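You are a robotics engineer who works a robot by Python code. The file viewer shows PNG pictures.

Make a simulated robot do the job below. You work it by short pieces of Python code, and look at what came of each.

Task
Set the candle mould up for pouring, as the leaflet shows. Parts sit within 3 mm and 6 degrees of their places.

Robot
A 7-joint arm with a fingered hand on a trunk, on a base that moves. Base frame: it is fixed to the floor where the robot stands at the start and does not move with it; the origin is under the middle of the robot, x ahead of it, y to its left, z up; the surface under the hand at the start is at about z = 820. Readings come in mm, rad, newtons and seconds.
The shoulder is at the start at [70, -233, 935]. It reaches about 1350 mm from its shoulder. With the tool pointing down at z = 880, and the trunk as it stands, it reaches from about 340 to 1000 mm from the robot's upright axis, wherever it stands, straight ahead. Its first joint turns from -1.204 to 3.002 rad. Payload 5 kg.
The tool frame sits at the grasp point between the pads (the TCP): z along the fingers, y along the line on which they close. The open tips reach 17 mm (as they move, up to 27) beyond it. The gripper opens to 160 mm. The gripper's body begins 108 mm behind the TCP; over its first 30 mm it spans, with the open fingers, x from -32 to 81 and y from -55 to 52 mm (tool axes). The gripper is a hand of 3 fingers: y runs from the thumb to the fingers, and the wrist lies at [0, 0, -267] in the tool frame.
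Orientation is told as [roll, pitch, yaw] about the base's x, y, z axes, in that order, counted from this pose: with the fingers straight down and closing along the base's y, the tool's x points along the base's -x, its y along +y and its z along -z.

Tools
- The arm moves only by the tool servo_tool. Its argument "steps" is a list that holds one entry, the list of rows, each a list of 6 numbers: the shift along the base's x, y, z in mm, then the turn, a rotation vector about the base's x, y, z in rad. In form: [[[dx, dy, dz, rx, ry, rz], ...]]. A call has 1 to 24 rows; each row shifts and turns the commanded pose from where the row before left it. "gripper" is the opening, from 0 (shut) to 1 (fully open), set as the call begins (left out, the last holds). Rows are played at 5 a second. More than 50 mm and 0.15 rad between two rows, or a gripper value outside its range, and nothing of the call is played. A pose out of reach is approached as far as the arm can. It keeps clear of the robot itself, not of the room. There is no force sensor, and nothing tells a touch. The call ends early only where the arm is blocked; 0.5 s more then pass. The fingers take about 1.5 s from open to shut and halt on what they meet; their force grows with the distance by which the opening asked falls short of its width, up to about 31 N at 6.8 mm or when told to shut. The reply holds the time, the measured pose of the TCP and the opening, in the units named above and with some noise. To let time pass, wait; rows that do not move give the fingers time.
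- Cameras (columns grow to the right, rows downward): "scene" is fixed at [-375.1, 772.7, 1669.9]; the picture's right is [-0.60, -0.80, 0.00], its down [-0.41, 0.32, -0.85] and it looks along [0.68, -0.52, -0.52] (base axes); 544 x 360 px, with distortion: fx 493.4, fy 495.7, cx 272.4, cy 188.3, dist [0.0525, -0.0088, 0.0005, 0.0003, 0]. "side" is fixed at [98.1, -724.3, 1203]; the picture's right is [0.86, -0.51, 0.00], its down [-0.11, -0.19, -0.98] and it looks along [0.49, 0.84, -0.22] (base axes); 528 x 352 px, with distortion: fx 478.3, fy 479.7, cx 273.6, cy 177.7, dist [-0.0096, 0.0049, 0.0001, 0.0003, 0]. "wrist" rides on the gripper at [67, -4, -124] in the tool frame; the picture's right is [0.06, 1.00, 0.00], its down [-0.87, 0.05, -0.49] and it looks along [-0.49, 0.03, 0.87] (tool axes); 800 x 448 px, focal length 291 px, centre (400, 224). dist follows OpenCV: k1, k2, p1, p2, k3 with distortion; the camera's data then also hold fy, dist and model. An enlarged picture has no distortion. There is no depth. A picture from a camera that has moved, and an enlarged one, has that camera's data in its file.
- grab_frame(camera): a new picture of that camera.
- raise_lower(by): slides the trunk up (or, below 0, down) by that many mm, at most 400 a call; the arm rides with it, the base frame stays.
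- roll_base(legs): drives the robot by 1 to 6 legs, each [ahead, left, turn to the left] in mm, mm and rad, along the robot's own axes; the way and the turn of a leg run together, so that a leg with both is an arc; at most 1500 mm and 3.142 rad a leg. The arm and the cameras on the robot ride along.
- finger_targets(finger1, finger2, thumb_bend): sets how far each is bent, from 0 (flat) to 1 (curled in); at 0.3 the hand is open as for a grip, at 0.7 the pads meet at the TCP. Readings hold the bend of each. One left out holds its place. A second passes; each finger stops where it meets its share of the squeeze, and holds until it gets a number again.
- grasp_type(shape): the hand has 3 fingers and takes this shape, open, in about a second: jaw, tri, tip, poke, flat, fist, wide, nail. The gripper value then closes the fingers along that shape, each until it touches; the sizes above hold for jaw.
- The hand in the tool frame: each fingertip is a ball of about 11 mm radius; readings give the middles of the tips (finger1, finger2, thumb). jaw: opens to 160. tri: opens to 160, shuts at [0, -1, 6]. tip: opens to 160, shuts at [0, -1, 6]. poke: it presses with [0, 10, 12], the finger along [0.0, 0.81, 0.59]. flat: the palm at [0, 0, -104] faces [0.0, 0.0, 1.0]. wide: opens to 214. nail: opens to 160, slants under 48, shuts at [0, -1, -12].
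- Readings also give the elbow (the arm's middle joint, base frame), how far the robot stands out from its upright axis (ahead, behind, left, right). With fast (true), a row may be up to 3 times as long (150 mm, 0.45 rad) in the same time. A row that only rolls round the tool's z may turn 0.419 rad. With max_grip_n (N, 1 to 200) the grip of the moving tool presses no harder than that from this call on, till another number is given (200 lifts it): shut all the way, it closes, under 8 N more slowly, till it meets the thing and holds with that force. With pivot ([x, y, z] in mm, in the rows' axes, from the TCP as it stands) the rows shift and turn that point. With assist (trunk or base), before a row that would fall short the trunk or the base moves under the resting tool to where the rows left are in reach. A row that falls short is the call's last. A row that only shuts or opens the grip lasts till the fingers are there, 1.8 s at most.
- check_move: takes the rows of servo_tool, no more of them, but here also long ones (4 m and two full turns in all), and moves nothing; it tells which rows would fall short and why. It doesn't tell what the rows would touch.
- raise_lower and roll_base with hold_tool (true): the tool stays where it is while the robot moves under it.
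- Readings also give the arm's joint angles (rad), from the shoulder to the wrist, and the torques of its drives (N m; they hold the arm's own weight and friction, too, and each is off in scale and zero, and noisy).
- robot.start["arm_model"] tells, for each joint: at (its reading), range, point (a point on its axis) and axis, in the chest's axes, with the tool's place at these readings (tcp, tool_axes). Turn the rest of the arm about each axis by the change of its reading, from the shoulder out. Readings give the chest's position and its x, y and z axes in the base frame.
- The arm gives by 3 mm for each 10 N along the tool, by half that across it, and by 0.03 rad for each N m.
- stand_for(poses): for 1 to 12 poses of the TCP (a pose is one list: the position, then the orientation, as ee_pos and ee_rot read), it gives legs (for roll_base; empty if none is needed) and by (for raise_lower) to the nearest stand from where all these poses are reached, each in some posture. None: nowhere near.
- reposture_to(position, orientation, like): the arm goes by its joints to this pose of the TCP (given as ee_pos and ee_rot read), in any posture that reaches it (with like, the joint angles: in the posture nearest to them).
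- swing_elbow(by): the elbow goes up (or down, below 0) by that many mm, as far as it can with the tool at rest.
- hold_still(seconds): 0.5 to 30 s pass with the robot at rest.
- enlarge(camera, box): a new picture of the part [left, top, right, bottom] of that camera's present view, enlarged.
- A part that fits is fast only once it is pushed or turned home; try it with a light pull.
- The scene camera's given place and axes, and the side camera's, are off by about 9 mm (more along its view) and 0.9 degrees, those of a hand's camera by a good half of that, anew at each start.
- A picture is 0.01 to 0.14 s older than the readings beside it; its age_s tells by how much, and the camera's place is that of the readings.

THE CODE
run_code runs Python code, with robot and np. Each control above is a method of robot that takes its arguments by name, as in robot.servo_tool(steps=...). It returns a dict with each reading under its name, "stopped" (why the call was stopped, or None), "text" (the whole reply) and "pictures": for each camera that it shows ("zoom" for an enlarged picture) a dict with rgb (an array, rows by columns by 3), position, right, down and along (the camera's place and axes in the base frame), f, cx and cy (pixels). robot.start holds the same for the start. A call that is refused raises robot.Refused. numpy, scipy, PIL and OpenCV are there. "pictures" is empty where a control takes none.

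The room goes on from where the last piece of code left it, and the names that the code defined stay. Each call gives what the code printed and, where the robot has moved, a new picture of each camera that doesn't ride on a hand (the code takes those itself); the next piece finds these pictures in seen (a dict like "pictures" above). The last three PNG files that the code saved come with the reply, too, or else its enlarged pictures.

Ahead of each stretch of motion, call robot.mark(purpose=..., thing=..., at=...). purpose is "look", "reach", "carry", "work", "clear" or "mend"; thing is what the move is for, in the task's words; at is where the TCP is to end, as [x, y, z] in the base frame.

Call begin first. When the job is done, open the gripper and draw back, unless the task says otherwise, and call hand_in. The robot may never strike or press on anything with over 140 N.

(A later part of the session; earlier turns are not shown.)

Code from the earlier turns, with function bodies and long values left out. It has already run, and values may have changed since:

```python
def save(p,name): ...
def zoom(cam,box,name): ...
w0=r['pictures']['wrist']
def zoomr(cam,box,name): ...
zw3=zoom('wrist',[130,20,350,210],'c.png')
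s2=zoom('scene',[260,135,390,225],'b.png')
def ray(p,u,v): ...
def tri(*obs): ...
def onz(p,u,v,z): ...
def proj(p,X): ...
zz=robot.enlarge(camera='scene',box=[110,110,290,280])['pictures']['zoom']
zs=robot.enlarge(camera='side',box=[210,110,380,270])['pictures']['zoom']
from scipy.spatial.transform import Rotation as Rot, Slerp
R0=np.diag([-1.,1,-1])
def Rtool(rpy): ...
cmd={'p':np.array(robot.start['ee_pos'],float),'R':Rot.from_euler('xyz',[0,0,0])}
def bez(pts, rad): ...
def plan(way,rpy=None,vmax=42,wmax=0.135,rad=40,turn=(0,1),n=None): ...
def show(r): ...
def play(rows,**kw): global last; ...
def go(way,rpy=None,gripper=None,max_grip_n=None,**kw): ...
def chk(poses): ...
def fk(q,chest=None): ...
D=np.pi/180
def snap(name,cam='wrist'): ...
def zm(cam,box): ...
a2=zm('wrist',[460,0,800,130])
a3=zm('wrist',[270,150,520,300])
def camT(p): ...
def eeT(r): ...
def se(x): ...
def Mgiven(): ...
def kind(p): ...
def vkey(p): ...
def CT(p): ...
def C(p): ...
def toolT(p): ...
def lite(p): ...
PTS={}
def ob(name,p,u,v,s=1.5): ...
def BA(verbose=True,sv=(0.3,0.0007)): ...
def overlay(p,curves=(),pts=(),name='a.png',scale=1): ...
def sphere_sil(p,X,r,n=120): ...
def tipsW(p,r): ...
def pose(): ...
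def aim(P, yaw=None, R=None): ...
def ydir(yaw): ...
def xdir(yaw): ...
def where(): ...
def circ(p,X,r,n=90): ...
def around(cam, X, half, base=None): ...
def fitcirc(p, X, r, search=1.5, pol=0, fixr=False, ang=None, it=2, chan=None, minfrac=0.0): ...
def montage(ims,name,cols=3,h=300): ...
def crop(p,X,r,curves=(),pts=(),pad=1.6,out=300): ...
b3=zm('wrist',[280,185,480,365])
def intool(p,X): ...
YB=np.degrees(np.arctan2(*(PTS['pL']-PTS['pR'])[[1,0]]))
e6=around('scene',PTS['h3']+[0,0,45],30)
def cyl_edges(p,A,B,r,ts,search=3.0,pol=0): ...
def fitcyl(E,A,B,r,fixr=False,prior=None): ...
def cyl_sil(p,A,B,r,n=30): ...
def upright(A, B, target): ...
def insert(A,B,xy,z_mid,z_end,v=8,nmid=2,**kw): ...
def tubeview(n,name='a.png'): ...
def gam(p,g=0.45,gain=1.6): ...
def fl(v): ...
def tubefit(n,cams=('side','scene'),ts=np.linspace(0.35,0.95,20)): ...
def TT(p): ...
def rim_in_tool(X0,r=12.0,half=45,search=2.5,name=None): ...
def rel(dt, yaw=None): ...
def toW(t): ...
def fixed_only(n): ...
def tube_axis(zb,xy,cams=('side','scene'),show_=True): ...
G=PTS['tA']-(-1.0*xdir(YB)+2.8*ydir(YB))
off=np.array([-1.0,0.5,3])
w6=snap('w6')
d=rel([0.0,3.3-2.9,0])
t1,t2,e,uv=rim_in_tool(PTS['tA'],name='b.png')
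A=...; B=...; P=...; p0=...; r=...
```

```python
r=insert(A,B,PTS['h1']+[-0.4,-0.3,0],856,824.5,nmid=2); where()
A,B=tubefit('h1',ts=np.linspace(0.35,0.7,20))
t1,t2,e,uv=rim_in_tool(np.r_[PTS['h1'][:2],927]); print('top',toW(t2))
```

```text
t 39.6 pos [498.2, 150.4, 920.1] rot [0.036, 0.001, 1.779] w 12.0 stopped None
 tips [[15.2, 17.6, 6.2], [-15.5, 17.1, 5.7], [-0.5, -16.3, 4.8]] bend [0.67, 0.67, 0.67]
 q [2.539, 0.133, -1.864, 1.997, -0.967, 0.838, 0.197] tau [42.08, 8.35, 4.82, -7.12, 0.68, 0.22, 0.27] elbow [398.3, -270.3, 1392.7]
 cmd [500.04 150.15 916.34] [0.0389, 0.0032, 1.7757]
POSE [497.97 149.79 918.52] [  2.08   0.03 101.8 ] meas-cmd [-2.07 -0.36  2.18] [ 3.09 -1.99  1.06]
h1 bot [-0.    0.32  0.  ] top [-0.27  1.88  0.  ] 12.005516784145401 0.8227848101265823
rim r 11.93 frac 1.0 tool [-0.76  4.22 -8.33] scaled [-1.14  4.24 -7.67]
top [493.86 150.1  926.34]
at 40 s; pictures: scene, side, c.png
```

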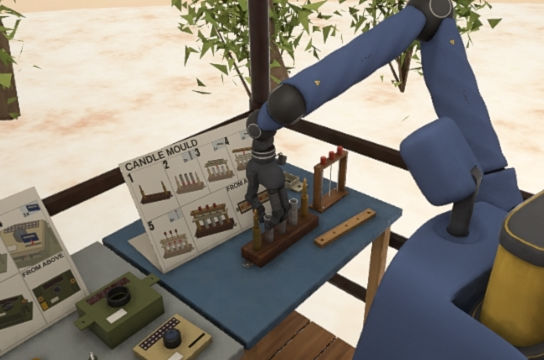

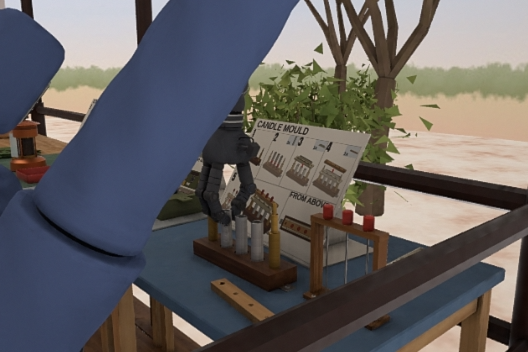

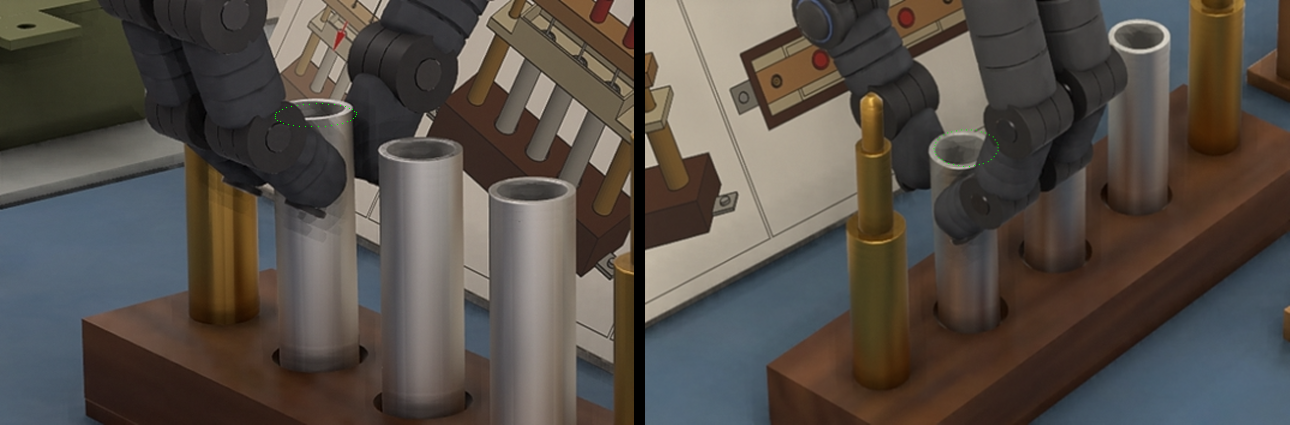

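```python
for n,l in {'wall0':[(a3,301,124),(b3,311,127),(zw3,341,129)],'wall1':[(a3,415,122),(b3,443,126),(zw3,422,110),(s2,170,169)],'wall2':[(a3,331,402),(b3,340,404),(zw3,459,384)],
  'leafTR':[(w0,277,179),(zs,432,53),(zz,374,15)],'leafTL':[(zs,183,22),(zz,100,113)],'leafBR':[(a2,67,333),(zz,445,212),(e6,311/1.5,(797-531)/1.5)],'foot':[(b3,610,325),(a3,576,325)]}.items():
    X,e_=tri(*[(C(o[0]),o[1],o[2]) for o in l]); print(n,X,e_); globals()[n]=X
print(onz(C(b3),610,325,822),onz(C(zz),194,345,822))
```

```text
wall0 [ 713.29 -139.35  843.75] [0.25 0.22 0.38]
wall1 [689.85 -95.12 863.66] [ 3.92  2.61 16.09 20.12]
wall2 [869.94 -97.81 844.48] [0.67 0.45 0.37]
leafTR [ 765.41   20.64 1084.16] [1.47 1.32 1.22]
leafTL [ 729.89  438.89 1081.52] [1.36 1.36]
leafBR [616.09   8.39 823.75] [0.01 0.99 0.99]
foot [806.64  24.98 821.79] [0.14 0.14]
[806.36  24.97 822.  ] [577.85 428.17 822.  ]
at 40 s; pictures: none, as the robot has not moved
```

```python
from scipy.spatial import cKDTree
def seg(a,b,n=30): return np.linspace(np.array(a,float),np.array(b,float),n)
LF=np.vstack([seg(l,r_,60) for l,r_ in zip(seg([616,8,823],[765.4,20.6,1084],50),seg([578,428,822],[730,439,1082],50))]+[seg(l,r_,60) for l,r_ in zip(seg([807,25,822],[765.4,20.6,1084],40),seg([770,443,822],[730,439,1082],40))])
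obst={'leaf':(cKDTree(LF),2),'posts':(cKDTree(np.vstack([seg(np.r_[PTS[n][:2],850],np.r_[PTS[n][:2],972]) for n in ('pL','pR')])),7),
 'rack':(cKDTree(np.vstack([seg([560,-80,z],[588,-214,z]) for z in (830,880,930,958)]+[seg(PTS[n]-[0,0,25],PTS[n]-[0,0,7],5) for n in ('w1','w2','w3')])),12),
 'tubes':(cKDTree(np.vstack([seg(np.r_[PTS[n][:2],850],np.r_[PTS[n][:2],920]) for n in ('h1','h2','h3')])),12)}
def handpts(w):
    h=w/2+11; P=[]
    for x,s in ((15,1),(-15,1),(0,-1)):
        for y,z,r_ in ((h,6,12),(h+14,-16,15),(h+18,-35,13),(h+18,-55,16),((h+18+35)/2,-80,14),(35,-104,16)): P.append((x,s*y,z,r_))
    P+=[(0,y,z,35) for y in (-22,22) for z in (-135,-160)]+[(67,-4,-128,20),(0,0,-200,42),(0,0,-267,60)]
    return np.array(P,float)
def clearance(rows,w,held=None):
    p=cmd['p'].copy();R=cmd['R'];H=handpts(w);best={}
    if held is not None: H=np.vstack([H,held])
    for i,x in enumerate(rows):
        for k in range(3):
            p=p+x[:3]/3;R=Rot.from_rotvec(x[3:]/3)*R; W=p+H[:,:3]@(R.as_matrix()@R0).T
            for n,(t,r_) in obst.items():
                d=t.query(W)[0]-r_-H[:,3]; j=d.argmin()
                if n not in best or d[j]<best[n][0]: best[n]=(round(float(d[j]),1),i,H[j,:3].tolist())
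    print(len(rows),'rows',best)
YT=np.degrees(np.arctan2(*((PTS['trc2']+PTS['trc3'])/2-(PTS['trc0']+PTS['trc1'])/2)[[1,0]])); print(YT)
G=PTS['tr2']-(-0.8*xdir(YT)+-0.5*ydir(YT)); G[2]=885
P=G-np.array([-2.5,0.5,1]); p0=cmd['p'].copy()
rows,Q,Rb=plan([(p0[0]-2,p0[1],1035),(630,-70,1040),(P[0],P[1],1010),P],[0,0,YT*D],rad=[45,80,80],vmax=45,turn=(0.22,0.72))
clearance(rows,80); print(np.c_[Q[1:],np.cumsum(rows[:,5])/D+101.7][::2])
print(robot.check_move(steps=[rows[:24].tolist()])['text'])
```

```text
14.72806383983829
27 rows {'leaf': (20.4, 19, [-15.0, 69.0, -55.0]), 'posts': (37.6, 0, [-15.0, 51.0, 6.0]), 'rack': (72.5, 14, [15.0, 51.0, 6.0]), 'tubes': (23.2, 0, [15.0, 51.0, 6.0])}
[[ 500.    150.15  918.58  101.7 ]
 [ 499.7   150.15  936.47  101.7 ]
 [ 499.1   150.15  972.27  101.7 ]
 [ 503.75  140.96 1023.36   99.6 ]
 [ 532.99   91.85 1036.32   86.18]
 [ 564.04   40.04 1037.5    71.01]
 [ 595.43  -11.55 1038.57   55.85]
 [ 637.27  -54.55 1036.09   40.69]
 [ 691.58  -78.89 1028.1    25.53]
 [ 748.06  -88.4  1010.34   15.07]
 [ 782.24  -93.73  964.14   14.7 ]
 [ 786.63  -94.41  919.8    14.7 ]
 [ 786.63  -94.41  892.95   14.7 ]
 [ 786.63  -94.41  884.     14.7 ]]
every row is in reach
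fingertips at the last pose, as now bent (base frame): [[767.0, -81.0, 900.0], [796.0, -74.0, 900.0], [790.0, -110.0, 901.0]]
at 40 s; pictures: scene, side
```

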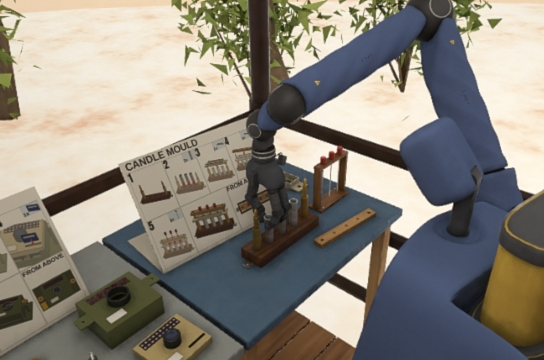

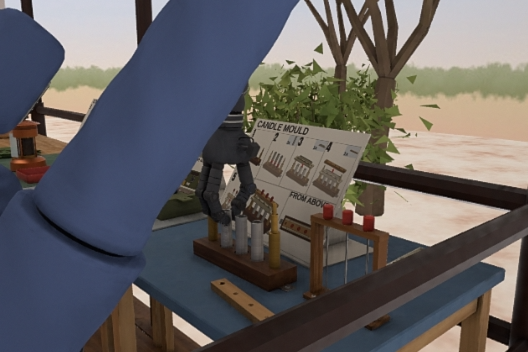

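```python
rows,Q,Rb=plan([(p0[0]-2,p0[1],1030),(630,-100,1035),(P[0],P[1]-6,975),P],[0,0,YT*D],rad=[45,90,70],vmax=49,turn=(0.2,0.75))
clearance(rows,80)
robot.mark(purpose='clear',thing='tube',at=fl(cmd['p']+[0,0,80]))
r=play([[0]*6],gripper=0.49)
robot.mark(purpose='reach',thing='tray',at=fl([G[0],G[1],841]))
r=play(rows); where()
w7=snap('w7'); overlay(w7,[],[proj(C(w7),PTS[n]) for n in PTS if n[:2]=='tr'],'a.png')
tubefit('h1');
```

```text
25 rows {'leaf': (29.2, 24, [-15.0, 69.0, -55.0]), 'posts': (37.6, 0, [-15.0, 51.0, 6.0]), 'rack': (51.3, 14, [15.0, 51.0, 6.0]), 'tubes': (23.2, 0, [15.0, 51.0, 6.0])}
t 41.1 pos [499.6, 151.2, 918.1] rot [0.036, 0.001, 1.779] w 77.3 stopped None
 tips [[15.2, 48.8, 5.6], [-14.5, 49.6, 6.9], [0.3, -50.5, 4.8]] bend [0.51, 0.51, 0.51]
 q [2.539, 0.133, -1.864, 1.997, -0.967, 0.836, 0.197] tau [44.18, 8.93, 5.56, -8.11, 0.57, 0.44, 0.28] elbow [396.1, -269.7, 1392.5]
 cmd [500.04 150.15 916.34] [0.0389, 0.0032, 1.7757]
t 47.0 pos [785.5, -93.9, 885.4] rot [0.0, 0.001, 0.257] w 77.4 stopped None
 tips [[15.2, 48.8, 5.6], [-14.5, 49.6, 6.9], [0.3, -50.5, 4.8]] bend [0.51, 0.51, 0.51]
 q [2.389, 0.332, -2.213, 1.646, -1.199, 0.733, 0.941] tau [61.68, 1.71, 7.51, -6.99, 0.64, 0.28, 0.31] elbow [452.4, -386.4, 1314.8]
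 cmd [786.63 -94.41 884.  ] [0.0, 0.0, 0.2571]
POSE [785.6  -93.99 885.67] [ 0.1  -0.11 14.73] meas-cmd [-1.03  0.42  1.67] [ 2.22 -1.41  0.01]
h1 bot [-0.32 -0.58  0.  ] top [-0.07 -0.43  0.  ] 12.032074903927489 0.7866666666666666
at 47 s; pictures: scene, side, a.png, c.png
```

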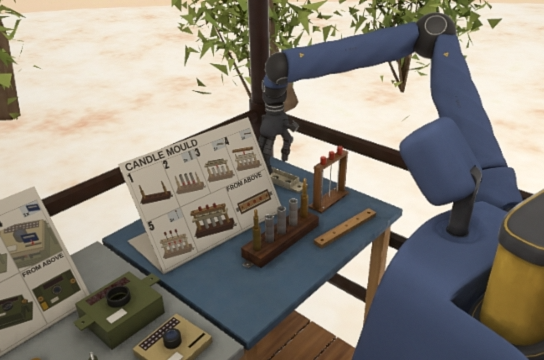

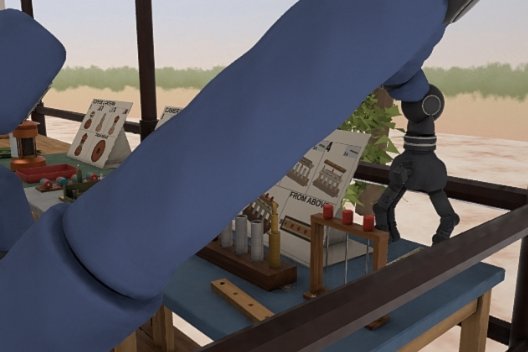

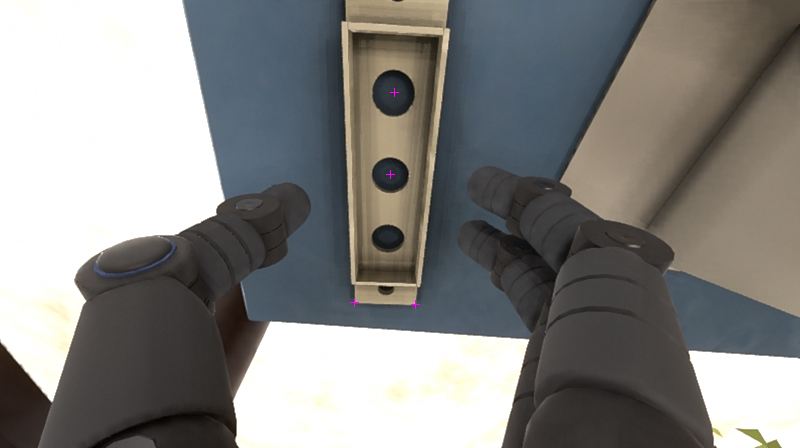

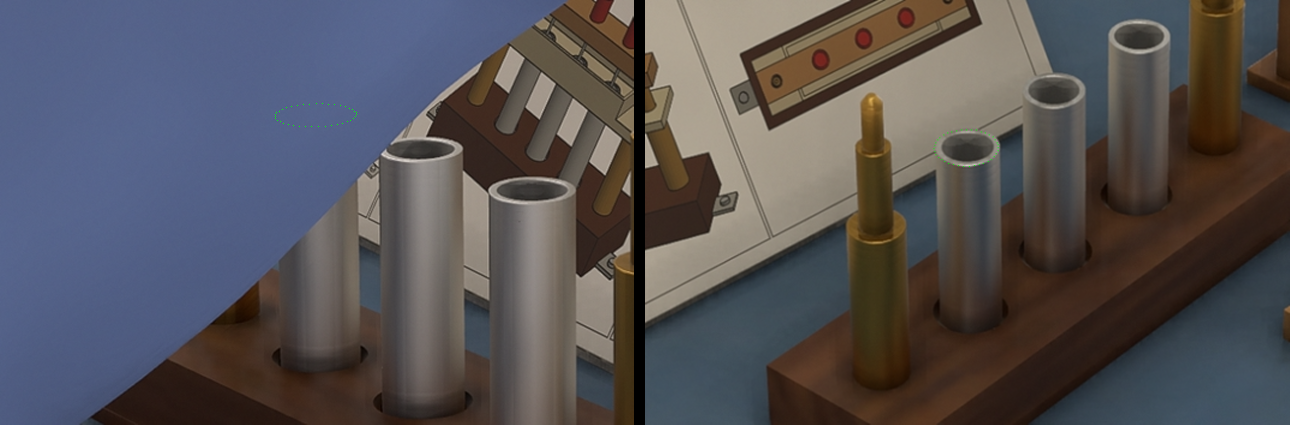

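```python
PTS['tr3']=2*PTS['tr2']-PTS['tr1']; TR={}
for n in ('tr1','tr2','tr3'):
    e=around('wrist',PTS[n],38); X,r_,fr,uv=fitcirc(e,PTS[n],12.5,search=1.5); print(n,X,r_,fr,intool(e,X)); TR[n]=X
    if n!='tr3': ob(n,e,*uv,1.5)
n1=zm('wrist',[320,0,470,84]); n2=zm('wrist',[320,240,460,318]); save(n1,'a.png'); save(n2,'b.png')
print(np.degrees(np.arctan2(*(TR['tr3']-TR['tr1'])[[1,0]])),np.linalg.norm(TR['tr3']-TR['tr1']))
```

```text
tr1 [ 738.1  -106.71  828.49] 12.571088513010428 0.8666666666666667 [49.28 -0.32 57.09]
tr2 [786.32 -93.76 828.47] 12.595674048027112 0.975 [-0.65 -0.06 57.2 ]
tr3 [834.59 -80.82 828.45] 12.603271318505696 1.0 [-50.62   0.18  57.32]
15.01474179112566 99.90730759321174
at 47 s; pictures: a.png, b.png
```

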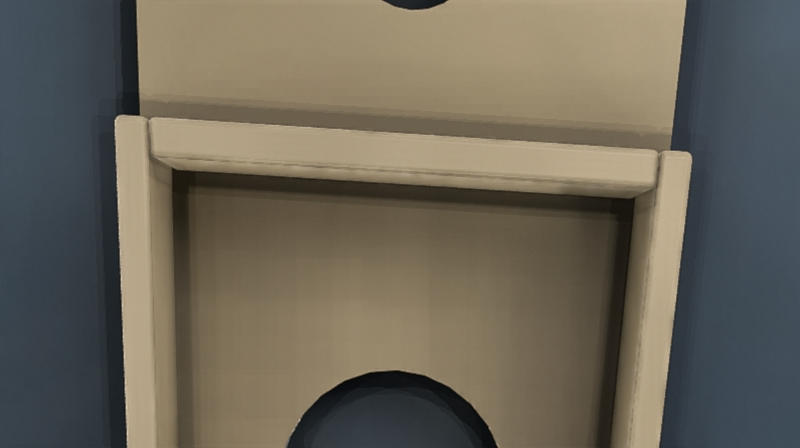

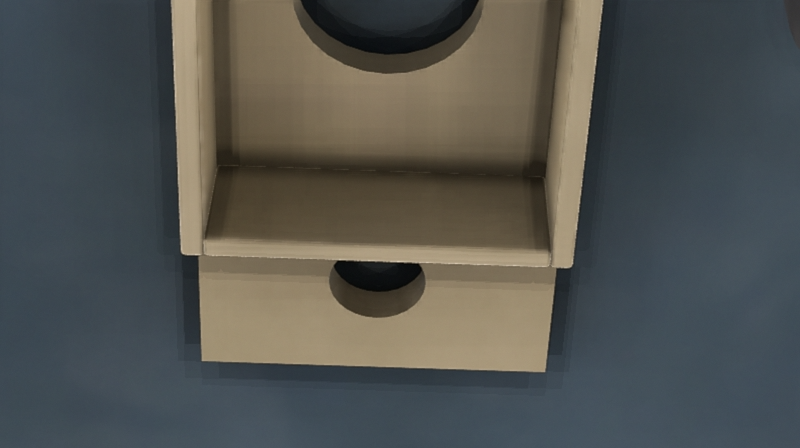

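```python
d=rel([-0.2,0.4,0]); P=cmd['p']+[d[0],d[1],-43.0]
r=go([P],Rot.from_euler('z',0.25,degrees=True)*cmd['R'],vmax=16); where()
def holes_in_tool(Xs,r0,half=42,name=None,search=1.5,g=False):
    out=[];ims=[]
    for X0 in Xs:
        e=around('wrist',X0,half); X,r_,fr,uv=fitcirc(gam(e,0.7,1.2) if g else e,X0,r0,search=search); out.append((e,X,r_,fr,uv)); print('hole r',round(r_,2),round(fr,2),'tool',intool(e,X))
        ims.append(crop(e,X,r0,[circ(C(e),X,r_,50)]))
    if name: montage(ims,name)
    return out
holes_in_tool([TR[n] for n in TR],12.5)
r=play([[0]*6],gripper=0.0,max_grip_n=25); where()
hh=holes_in_tool([TR[n] for n in TR],12.5); save(snap('w8'),'a.png')
```

```text
rows 4
t 48.3 pos [784.8, -93.6, 842.8] rot [0.002, 0.002, 0.268] w 77.4 stopped None
 tips [[15.2, 48.8, 5.6], [-14.5, 49.6, 6.9], [0.3, -50.5, 4.8]] bend [0.51, 0.51, 0.51]
 q [2.349, 0.346, -2.217, 1.684, -1.159, 0.677, 0.976] tau [63.2, 1.24, 8.03, -6.56, 0.56, 0.46, 0.23] elbow [468.3, -395.7, 1298.5]
 cmd [786.72 -93.97 841.  ] [0.0, 0.0, 0.2614]
POSE [783.4  -95.17 843.51] [ 0.03  0.11 15.18] meas-cmd [-3.33 -1.2   2.51] [0.07 2.07 3.51]
hole r 12.53 0.85 tool [47.85 -0.02 15.11]
hole r 12.54 0.99 tool [-1.85 -0.2  15.03]
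hole r 12.54 0.99 tool [-51.54  -0.42  14.95]
t 50.9 pos [785.1, -94.0, 843.1] rot [0.002, 0.002, 0.268] w 46.0 stopped None
 tips [[14.6, 33.6, 5.9], [-15.6, 34.5, 5.8], [-0.1, -33.5, 5.3]] bend [0.58, 0.58, 0.59]
 q [2.349, 0.347, -2.217, 1.684, -1.159, 0.677, 0.974] tau [65.21, 1.11, 7.93, -7.37, 0.5, 0.44, 0.3] elbow [470.7, -393.2, 1298.5]
 cmd [786.72 -93.97 841.  ] [0.0, 0.0, 0.2614]
POSE [783.8  -95.55 843.82] [ 0.04  0.11 15.19] meas-cmd [-2.92 -1.57  2.82] [0.23 2.   3.62]
hole r 12.61 0.81 tool [47.89  0.21 15.42]
hole r 12.62 0.95 tool [-2.13 -0.05 15.34]
hole r 12.61 0.99 tool [-52.13  -0.3   15.26]
at 51 s; pictures: scene, side, a.png
```

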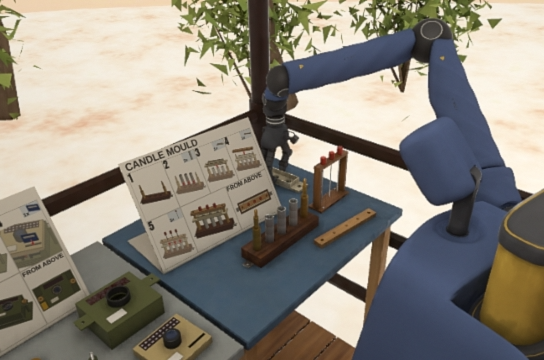

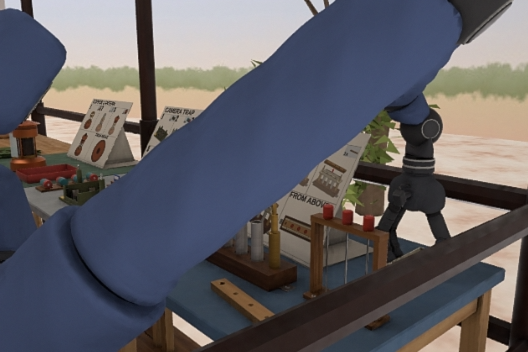

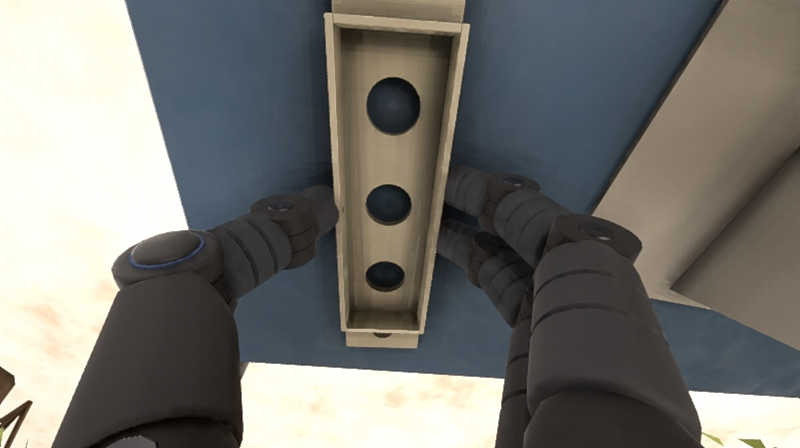

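```python
tray=np.array([(x-2,y,z,2) for x in np.linspace(-117,117,13) for y in (-26,0,26) for z in (22,)]+[(x-2,y,1,2) for x in np.linspace(-82,82,9) for y in (-26,26)])
YB=np.degrees(np.arctan2(*(PTS['pL']-PTS['pR'])[[1,0]])); CB=(PTS['pL']+PTS['pR'])/2; print(YB,CB)
G=CB-(-2.1*xdir(YB)); G[2]=1010
P=G-np.array([-1.5,-0.3,1.5]); p0=cmd['p'].copy()
rows,Q,Rb=plan([(p0[0],p0[1]-5,1045),(565,-105,1050),(P[0],P[1],1045),P],[0,0,(YB+0.2)*D],rad=[70,90,30],vmax=45,turn=(0.42,0.88))
clearance(rows,46,tray); print(np.c_[Q[1:],np.cumsum(rows[:,5])/D+15][::2])
```

```text
101.61361035730565 [504.13  99.02 976.55]
29 rows {'leaf': (31.0, 15, [-119.0, 26.0, 22.0]), 'posts': (5.8, 28, [-99.5, 0.0, 22.0]), 'rack': (28.3, 13, [115.0, 0.0, 22.0]), 'tubes': (52.5, 28, [-2.0, 0.0, 22.0])}
[[ 786.72  -94.02  842.94   15.  ]
 [ 786.72  -94.4   858.46   15.  ]
 [ 786.72  -95.16  889.5    15.  ]
 [ 786.72  -96.3   936.06   15.  ]
 [ 785.47  -97.71  992.13   15.  ]
 [ 756.19  -99.6  1037.56   15.  ]
 [ 701.35 -101.29 1046.93   16.29]
 [ 645.1  -102.54 1048.18   28.93]
 [ 591.02  -89.04 1048.94   44.25]
 [ 552.33  -49.24 1048.54   59.57]
 [ 533.36    3.58 1047.32   74.88]
 [ 518.46   54.68 1046.05   90.2 ]
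 [ 508.17   90.01 1037.7   101.32]
 [ 506.06   97.23 1016.26  101.84]
 [ 506.05   97.26 1008.5   101.84]]
at 51 s; pictures: none, as the robot has not moved
```

```python
rows,Q,Rb=plan([(p0[0],p0[1]-5,1045),(565,-110,1050),(P[0],P[1],1045),P],[0,0,(YB+0.2)*D],rad=[70,90,30],vmax=45,wmax=0.148,turn=(0.40,0.91))
clearance(rows,46,tray)
robot.mark(purpose='carry',thing='tray',at=fl([G[0],G[1],942]))
r=play(rows); p_,R_=where()
w9=snap('w9'); save(w9,'a.png')
hh=holes_in_tool([toW([x-2.1,0,15.3]) for x in (50,0,-50)],12.5)
c=toW([-2.1,0,20]); o1=around('side',c,52); o2=around('scene',c,40); save(o1,'b.png'); save(o2,'c.png')
```

```text
24 rows {'leaf': (33.0, 12, [-119.0, 26.0, 22.0]), 'posts': (5.8, 23, [-99.5, 0.0, 22.0]), 'rack': (27.7, 11, [115.0, 0.0, 22.0]), 'tubes': (52.5, 23, [-2.0, 0.0, 22.0])}
t 56.7 pos [505.6, 99.4, 1013.2] rot [-0.001, 0.0, 1.781] w 46.0 stopped None
 tips [[14.6, 33.6, 5.9], [-15.6, 34.5, 5.8], [-0.1, -33.5, 5.3]] bend [0.58, 0.58, 0.59]
 q [2.704, 0.216, -1.925, 1.965, -0.993, 0.977, 0.066] tau [38.87, 7.11, 5.16, -9.99, 0.6, 0.34, 0.37] elbow [319.9, -321.7, 1433.2]
 cmd [ 506.05   97.26 1008.5 ] [0.0, 0.0, 1.777]
POSE [ 505.44   98.16 1012.03] [  0.16   0.1  101.95] meas-cmd [-0.61  0.9   3.53] [-2.28  2.37  2.46]
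hole r 12.2 0.97 tool [48.39  0.19 15.3 ]
hole r 12.61 0.93 tool [-2.16 -0.07 15.3 ]
hole r 12.61 0.99 tool [-52.11  -0.33  15.3 ]
at 57 s; pictures: scene, side, a.png, b.png, c.png
```

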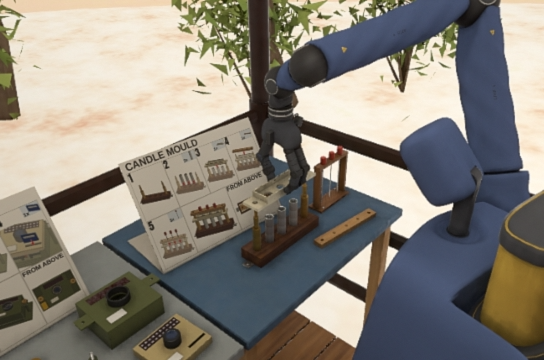

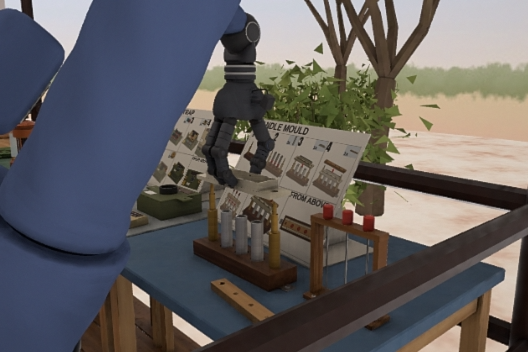

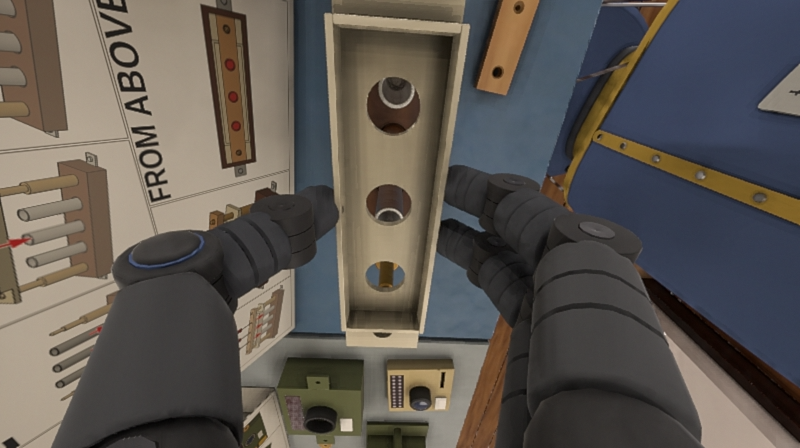

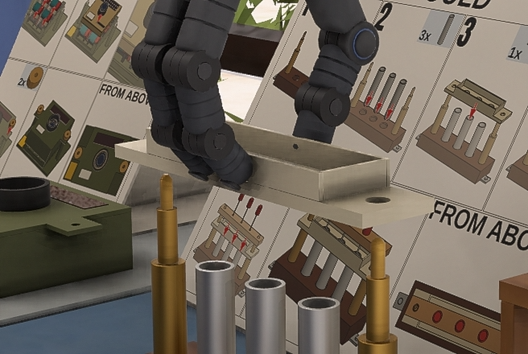

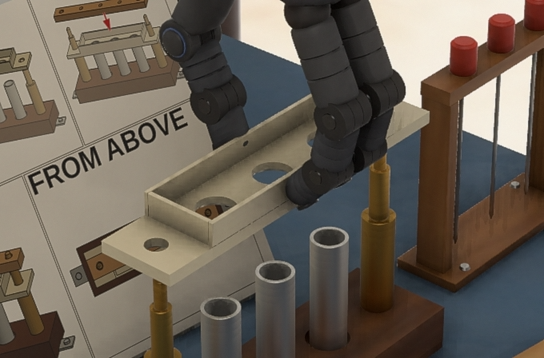

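```python
# posts as the fixed cameras see them now
PF={}
for n in ('pL','pR'):
    c=PTS[n]; es=[around(k,np.r_[c[:2],930],30) for k in ('side','scene')]; res=[]
    for z0,z1,r0 in ((860,912,11),(924,950,6.5)):
        a=np.r_[c[:2],z0];b=np.r_[c[:2],z1]; E=sum([cyl_edges(p,a,b,r0,np.linspace(0,1,20),search=1.3) for p in es],[])
        A,B,rr,fr=fitcyl(E,a,b,r0,prior=lambda a,b:(a-b)[:2]*10); print(n,A,round(rr,2),round(fr,2),c); res.append(A[:2])
    PF[n]=np.mean(res,0)
def traypts():
    d={'eR':[97.9,0.45,15.3],'eL':[-102.1,-0.58,15.3]}
    for sx in (1,-1):
        for sy in (1,-1):
            d[('w',sx,sy)]=[-2.1+81*sx,26*sy+0.4*sx,-0.6]; d[('p',sx,sy)]=[-2.1+116.5*sx,26*sy+0.6*sx,15.3]
    return {k:toW(v) for k,v in d.items()}
tp=traypts(); print(tp['eL'],tp['eR'])
q1=around('side',tp['eR']+[0,20,0],29.4); q2=around('side',tp['eL'],29.4); q3=around('scene',tp['eL'],30)
for e,nm in ((q1,'a.png'),(q2,'b.png'),(q3,'c.png')):
    overlay(e,[circ(C(e),tp[k],7,30) for k in ('eL','eR')],[proj(C(e),X) for k,X in tp.items() if isinstance(k,tuple)],nm,1.5)
for n,ang in (('h2',None),('h1',None)):
    X0=np.r_[PTS[n][:2],926.7]; e=around('wrist',X0,38)
    a0=YB-70; X,r_,fr,uv=fitcirc(e,X0,12,search=1.8,pol=-1,fixr=True,ang=(YB-75,YB+75)); print(n,'rim',X,r_,fr,X-X0)
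```

```text
pL [483.55 197.05 860.  ] 10.71 0.68 [483.96 197.18 976.56]
pL [483.78 197.27 924.  ] 6.38 0.98 [483.96 197.18 976.56]
pR [524.01   0.66 860.  ] 10.84 0.73 [524.31   0.85 976.54]
pR [523.77   0.19 924.  ] 6.39 0.86 [524.31   0.85 976.54]
[484.82 198.13 996.55] [525.24   2.26 996.9 ]
h2 rim [503.44  99.75 926.7 ] 12 0.36666666666666664 [-0.7  0.6  0. ]
h1 rim [493.13 148.12 926.7 ] 12 0.37777777777777777 [-0.89 -0.17  0.  ]
at 57 s; pictures: a.png, b.png, c.png
```

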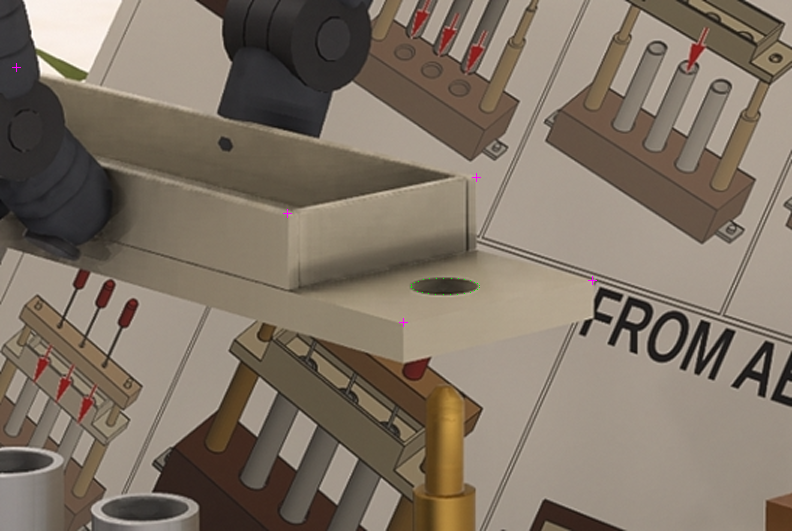

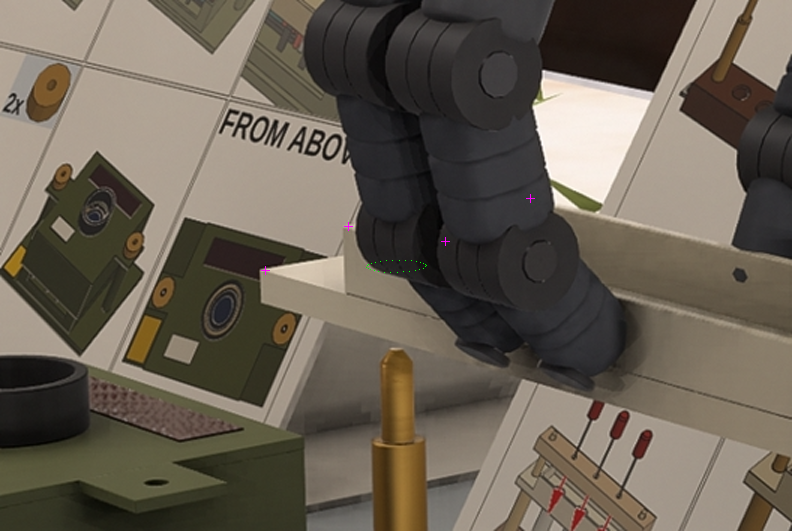

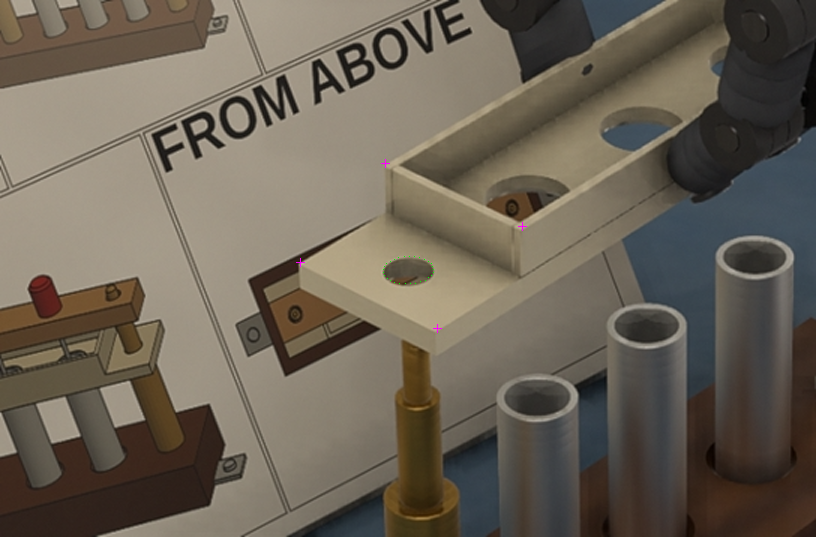

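```python
def descend(d,dz,rv=(0,0,0),nmid=2,v=8,zmid=6,**kw):
    rows=[np.r_[d[0]/nmid,d[1]/nmid,-zmid/nmid,np.array(rv)/nmid] for _ in range(nmid)]
    L=dz-zmid
    if L>0:
        n=int(np.ceil(L/v))+1; w=np.ones(n); w[-1]=0.35; w[-2]=0.7 if n>2 else 1; w*=L/w.sum(); rows+=[np.r_[0,0,-x,0,0,0] for x in w]
    return play(rows,**kw)
r=descend([-1.45,-1.2],30,rv=(0.001,-0.002,-0.1*D),zmid=8); where()
def traycheck():
    tp=traypts(); print('by pose',tp['eL'],tp['eR'])
    q1=around('side',tp['eR']+[0,0,-10],29.4); q3=around('scene',tp['eL']+[0,0,-10],30)
    for e,k,n in ((q1,'eR','pR'),(q3,'eL','pL')):
        X,r_,fr,uv=fitcirc(e,tp[k],7,search=1.2,fixr=True); rt=C(e)['right']; print(k,X,fr,'lateral off',(X[:2]-PF[n])@rt[:2])
    montage([crop(e,tp[k]-[0,0,8],20,[circ(C(e),tp[k],7,30)],out=450) for e,k in ((q1,'eR'),(q3,'eL'))],'a.png',h=450)
    holes_in_tool([toW([x-2.1,0,15.3]) for x in (0,-50)],12.5)
    save(zm('wrist',[290,60,500,350]),'b.png')
traycheck()
```

```text
t 58.2 pos [503.4, 96.2, 982.6] rot [0.001, 0.002, 1.781] w 46.0 stopped None
 tips [[14.6, 33.6, 5.9], [-15.6, 34.5, 5.8], [-0.1, -33.5, 5.3]] bend [0.58, 0.58, 0.59]
 q [2.663, 0.225, -1.913, 2.014, -0.979, 0.92, 0.106] tau [40.86, 7.03, 5.52, -9.79, 0.63, 0.26, 0.3] elbow [337.2, -322.2, 1422.2]
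 cmd [504.6   96.06 978.5 ] [-0.0022, -0.0006, 1.7752]
POSE [503.36  95.49 981.07] [  0.11   0.07 101.84] meas-cmd [-1.24 -0.58  2.57] [-2.55  3.6   2.27]
by pose [482.95 195.51 965.64] [522.99  -0.45 965.88]
eR [523.13   0.81 965.88] 0.6583333333333333 lateral off -0.8493884921798804
eL [481.62 196.36 965.64] 0.6416666666666667 lateral off 1.8770977528604977
hole r 12.62 0.93 tool [-2.16 -0.07 15.3 ]
hole r 12.61 0.98 tool [-52.09  -0.34  15.3 ]
at 58 s; pictures: scene, side, a.png, b.png
```

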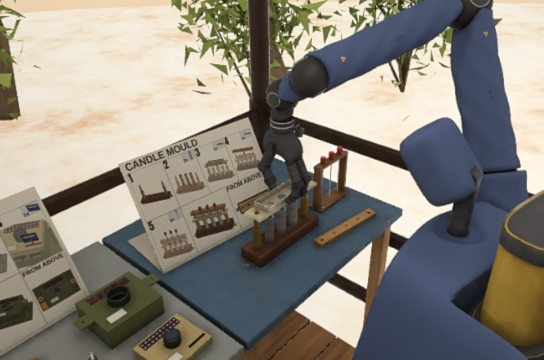

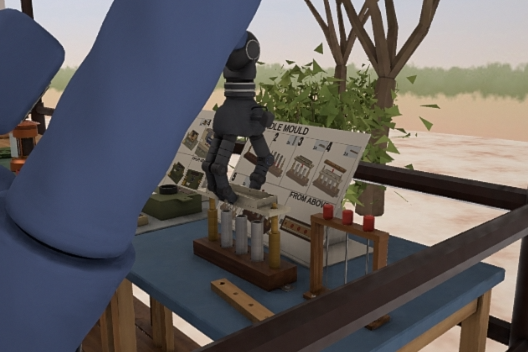

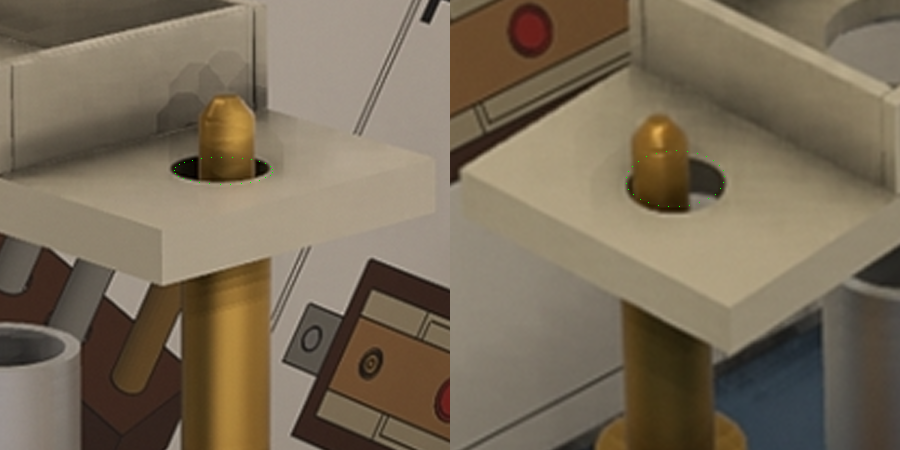

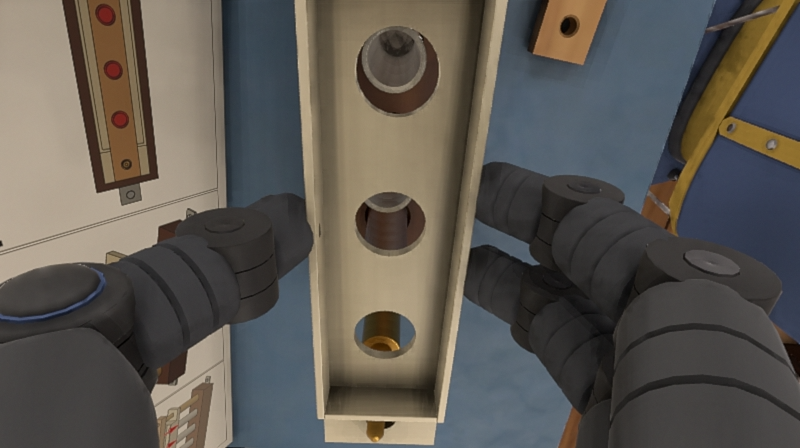

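```python
X0=np.r_[PTS['h3'][:2],926.7]; e=around('wrist',X0,38)
X,r_,fr,uv=fitcirc(e,X0,12,search=2.2,pol=-1,ang=(YB-110,YB+110)); print('h3 rim',X,r_,fr,'tool',intool(e,X),'want',[47.9,0.2])
u1=crop(e,X,14,[circ(C(e),X,r_,50)],out=448)
X0=np.r_[PF['pL'],973]; e=around('wrist',X0,38); u2=overlay(e,[],[proj(C(e),X0),proj(C(e),np.r_[traypts()['eL'][:2],973])],None)
montage([u1,u2],'a.png',h=448); ee=e
```

```text
h3 rim [514.42  49.51 926.7 ] 12.008822581368463 1.0 tool [47.2  -1.49 54.42] want [47.9, 0.2]
at 58 s; pictures: a.png
```

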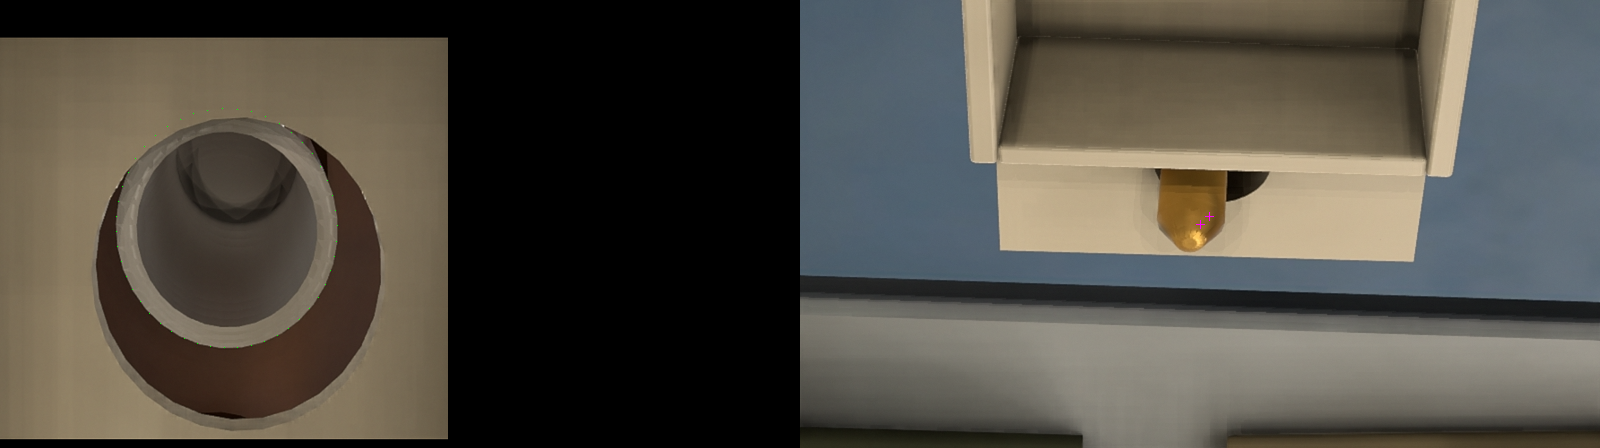

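```python
r=descend([1.75,0.95],27,rv=(0,0,-0.004),zmid=2.0,v=6); where()
traycheck()
for n,x,y in (('h3',47.9,0.2),('h2',-2.1,-0.07),('h1',-52.1,-0.33)):
    X0=np.r_[PTS[n][:2],926.7]; e=around('wrist',X0,42)
    try:
        X,r_,fr,uv=fitcirc(e,X0,9.7,search=1.2,pol=1,ang=(YB-70,YB+70),fixr=True); print(n,'inner rim',X,fr,'tool',intool(e,X),'want',x,y)
    except Exception as ex: print(n,ex)
```

```text
t 60.1 pos [505.8, 97.4, 954.5] rot [0.003, 0.0, 1.773] w 46.6 stopped None
 tips [[14.6, 33.6, 5.9], [-15.6, 34.5, 5.8], [-0.1, -33.5, 5.3]] bend [0.58, 0.58, 0.59]
 q [2.627, 0.222, -1.916, 2.04, -0.96, 0.869, 0.141] tau [41.41, 6.36, 4.7, -10.4, 0.72, -0.67, 0.27] elbow [357.0, -322.7, 1409.7]
 cmd [506.35  97.01 951.5 ] [-0.0022, -0.0006, 1.7712]
POSE [504.67  95.92 953.26] [  0.29  -0.   101.63] meas-cmd [-1.68 -1.09  1.76] [-1.98  6.99  2.54]
by pose [484.58 196.03 937.96] [523.89  -0.08 937.96]
eR [524.56   1.25 937.96] 0.375 lateral off 0.16227323164253146
eL [484.51 197.18 937.96] 0.38333333333333336 lateral off -0.5245823914517629
hole r 12.62 0.91 tool [-2.12  0.05 15.3 ]
hole r 12.62 0.99 tool [-52.08   0.04  15.3 ]
h3 inner rim [513.26  48.45 926.7 ] 0.9555555555555556 tool [48.23  1.03 26.56] want 47.9 0.2
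h2 inner rim [503.89  98.26 926.7 ] 0.9222222222222223 tool [-2.45  0.17 26.56] want -2.1 -0.07
h1 inner rim [493.59 147.07 926.7 ] 0.9888888888888889 tool [-52.33   0.41  26.56] want -52.1 -0.33
at 60 s; pictures: scene, side, a.png, b.png
```

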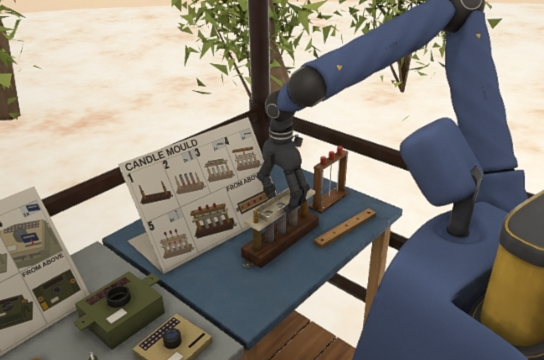

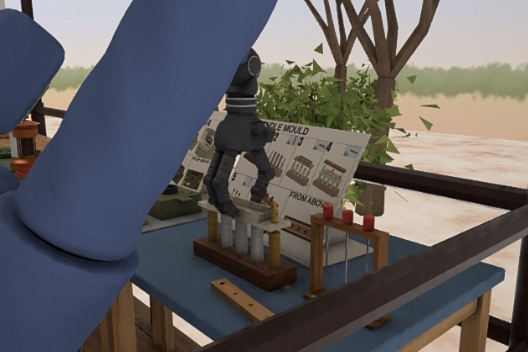

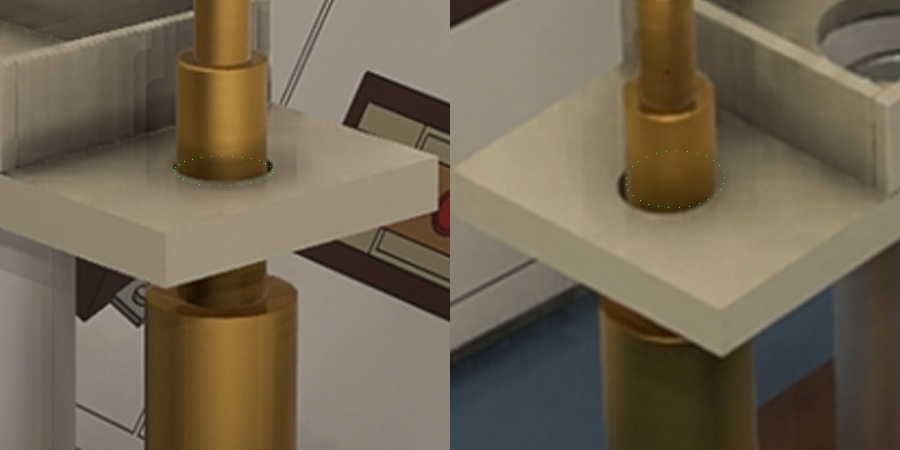

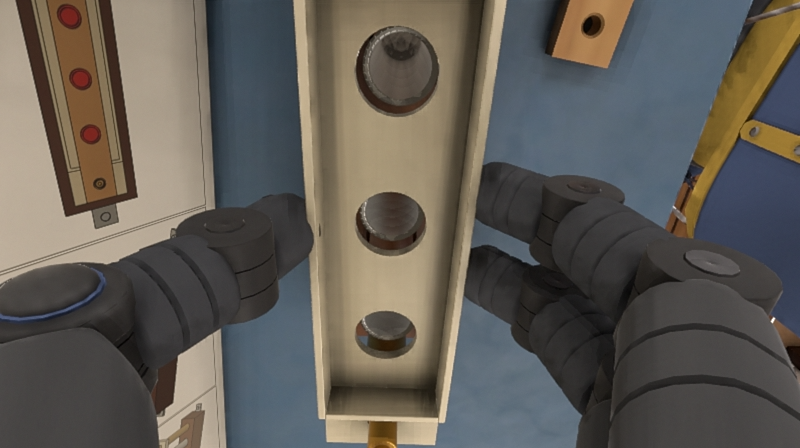

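```python
r=descend([-0.6,-0.1],14,zmid=2.5,nmid=1,v=4); where()
traycheck()
```

```text
t 61.2 pos [504.6, 96.0, 942.7] rot [0.0, -0.001, 1.772] w 46.7 stopped None
 tips [[14.6, 33.6, 5.9], [-15.6, 34.5, 5.8], [-0.1, -33.5, 5.3]] bend [0.58, 0.58, 0.59]
 q [2.62, 0.22, -1.922, 2.058, -0.942, 0.848, 0.161] tau [37.03, 5.23, 4.21, -7.31, 0.41, 0.19, 0.35] elbow [358.1, -318.7, 1411.6]
 cmd [505.75  96.91 937.5 ] [-0.0022, -0.0006, 1.7712]
POSE [504.81  95.41 942.66] [  0.18  -0.1  101.5 ] meas-cmd [-0.94 -1.5   5.16] [0.03 5.48 0.25]
by pose [484.97 195.59 927.53] [523.83  -0.6  927.2 ]
eR [523.49   0.6  927.2 ] 0.3 lateral off -0.43915619111586723
eL [484.42 196.61 927.53] 0.325 lateral off -0.01915156536842336
hole r 12.09 0.83 tool [-2.16 -0.89 15.3 ]
hole r 12.66 0.84 tool [-52.44  -0.24  15.3 ]
at 61 s; pictures: scene, side, a.png, b.png
```

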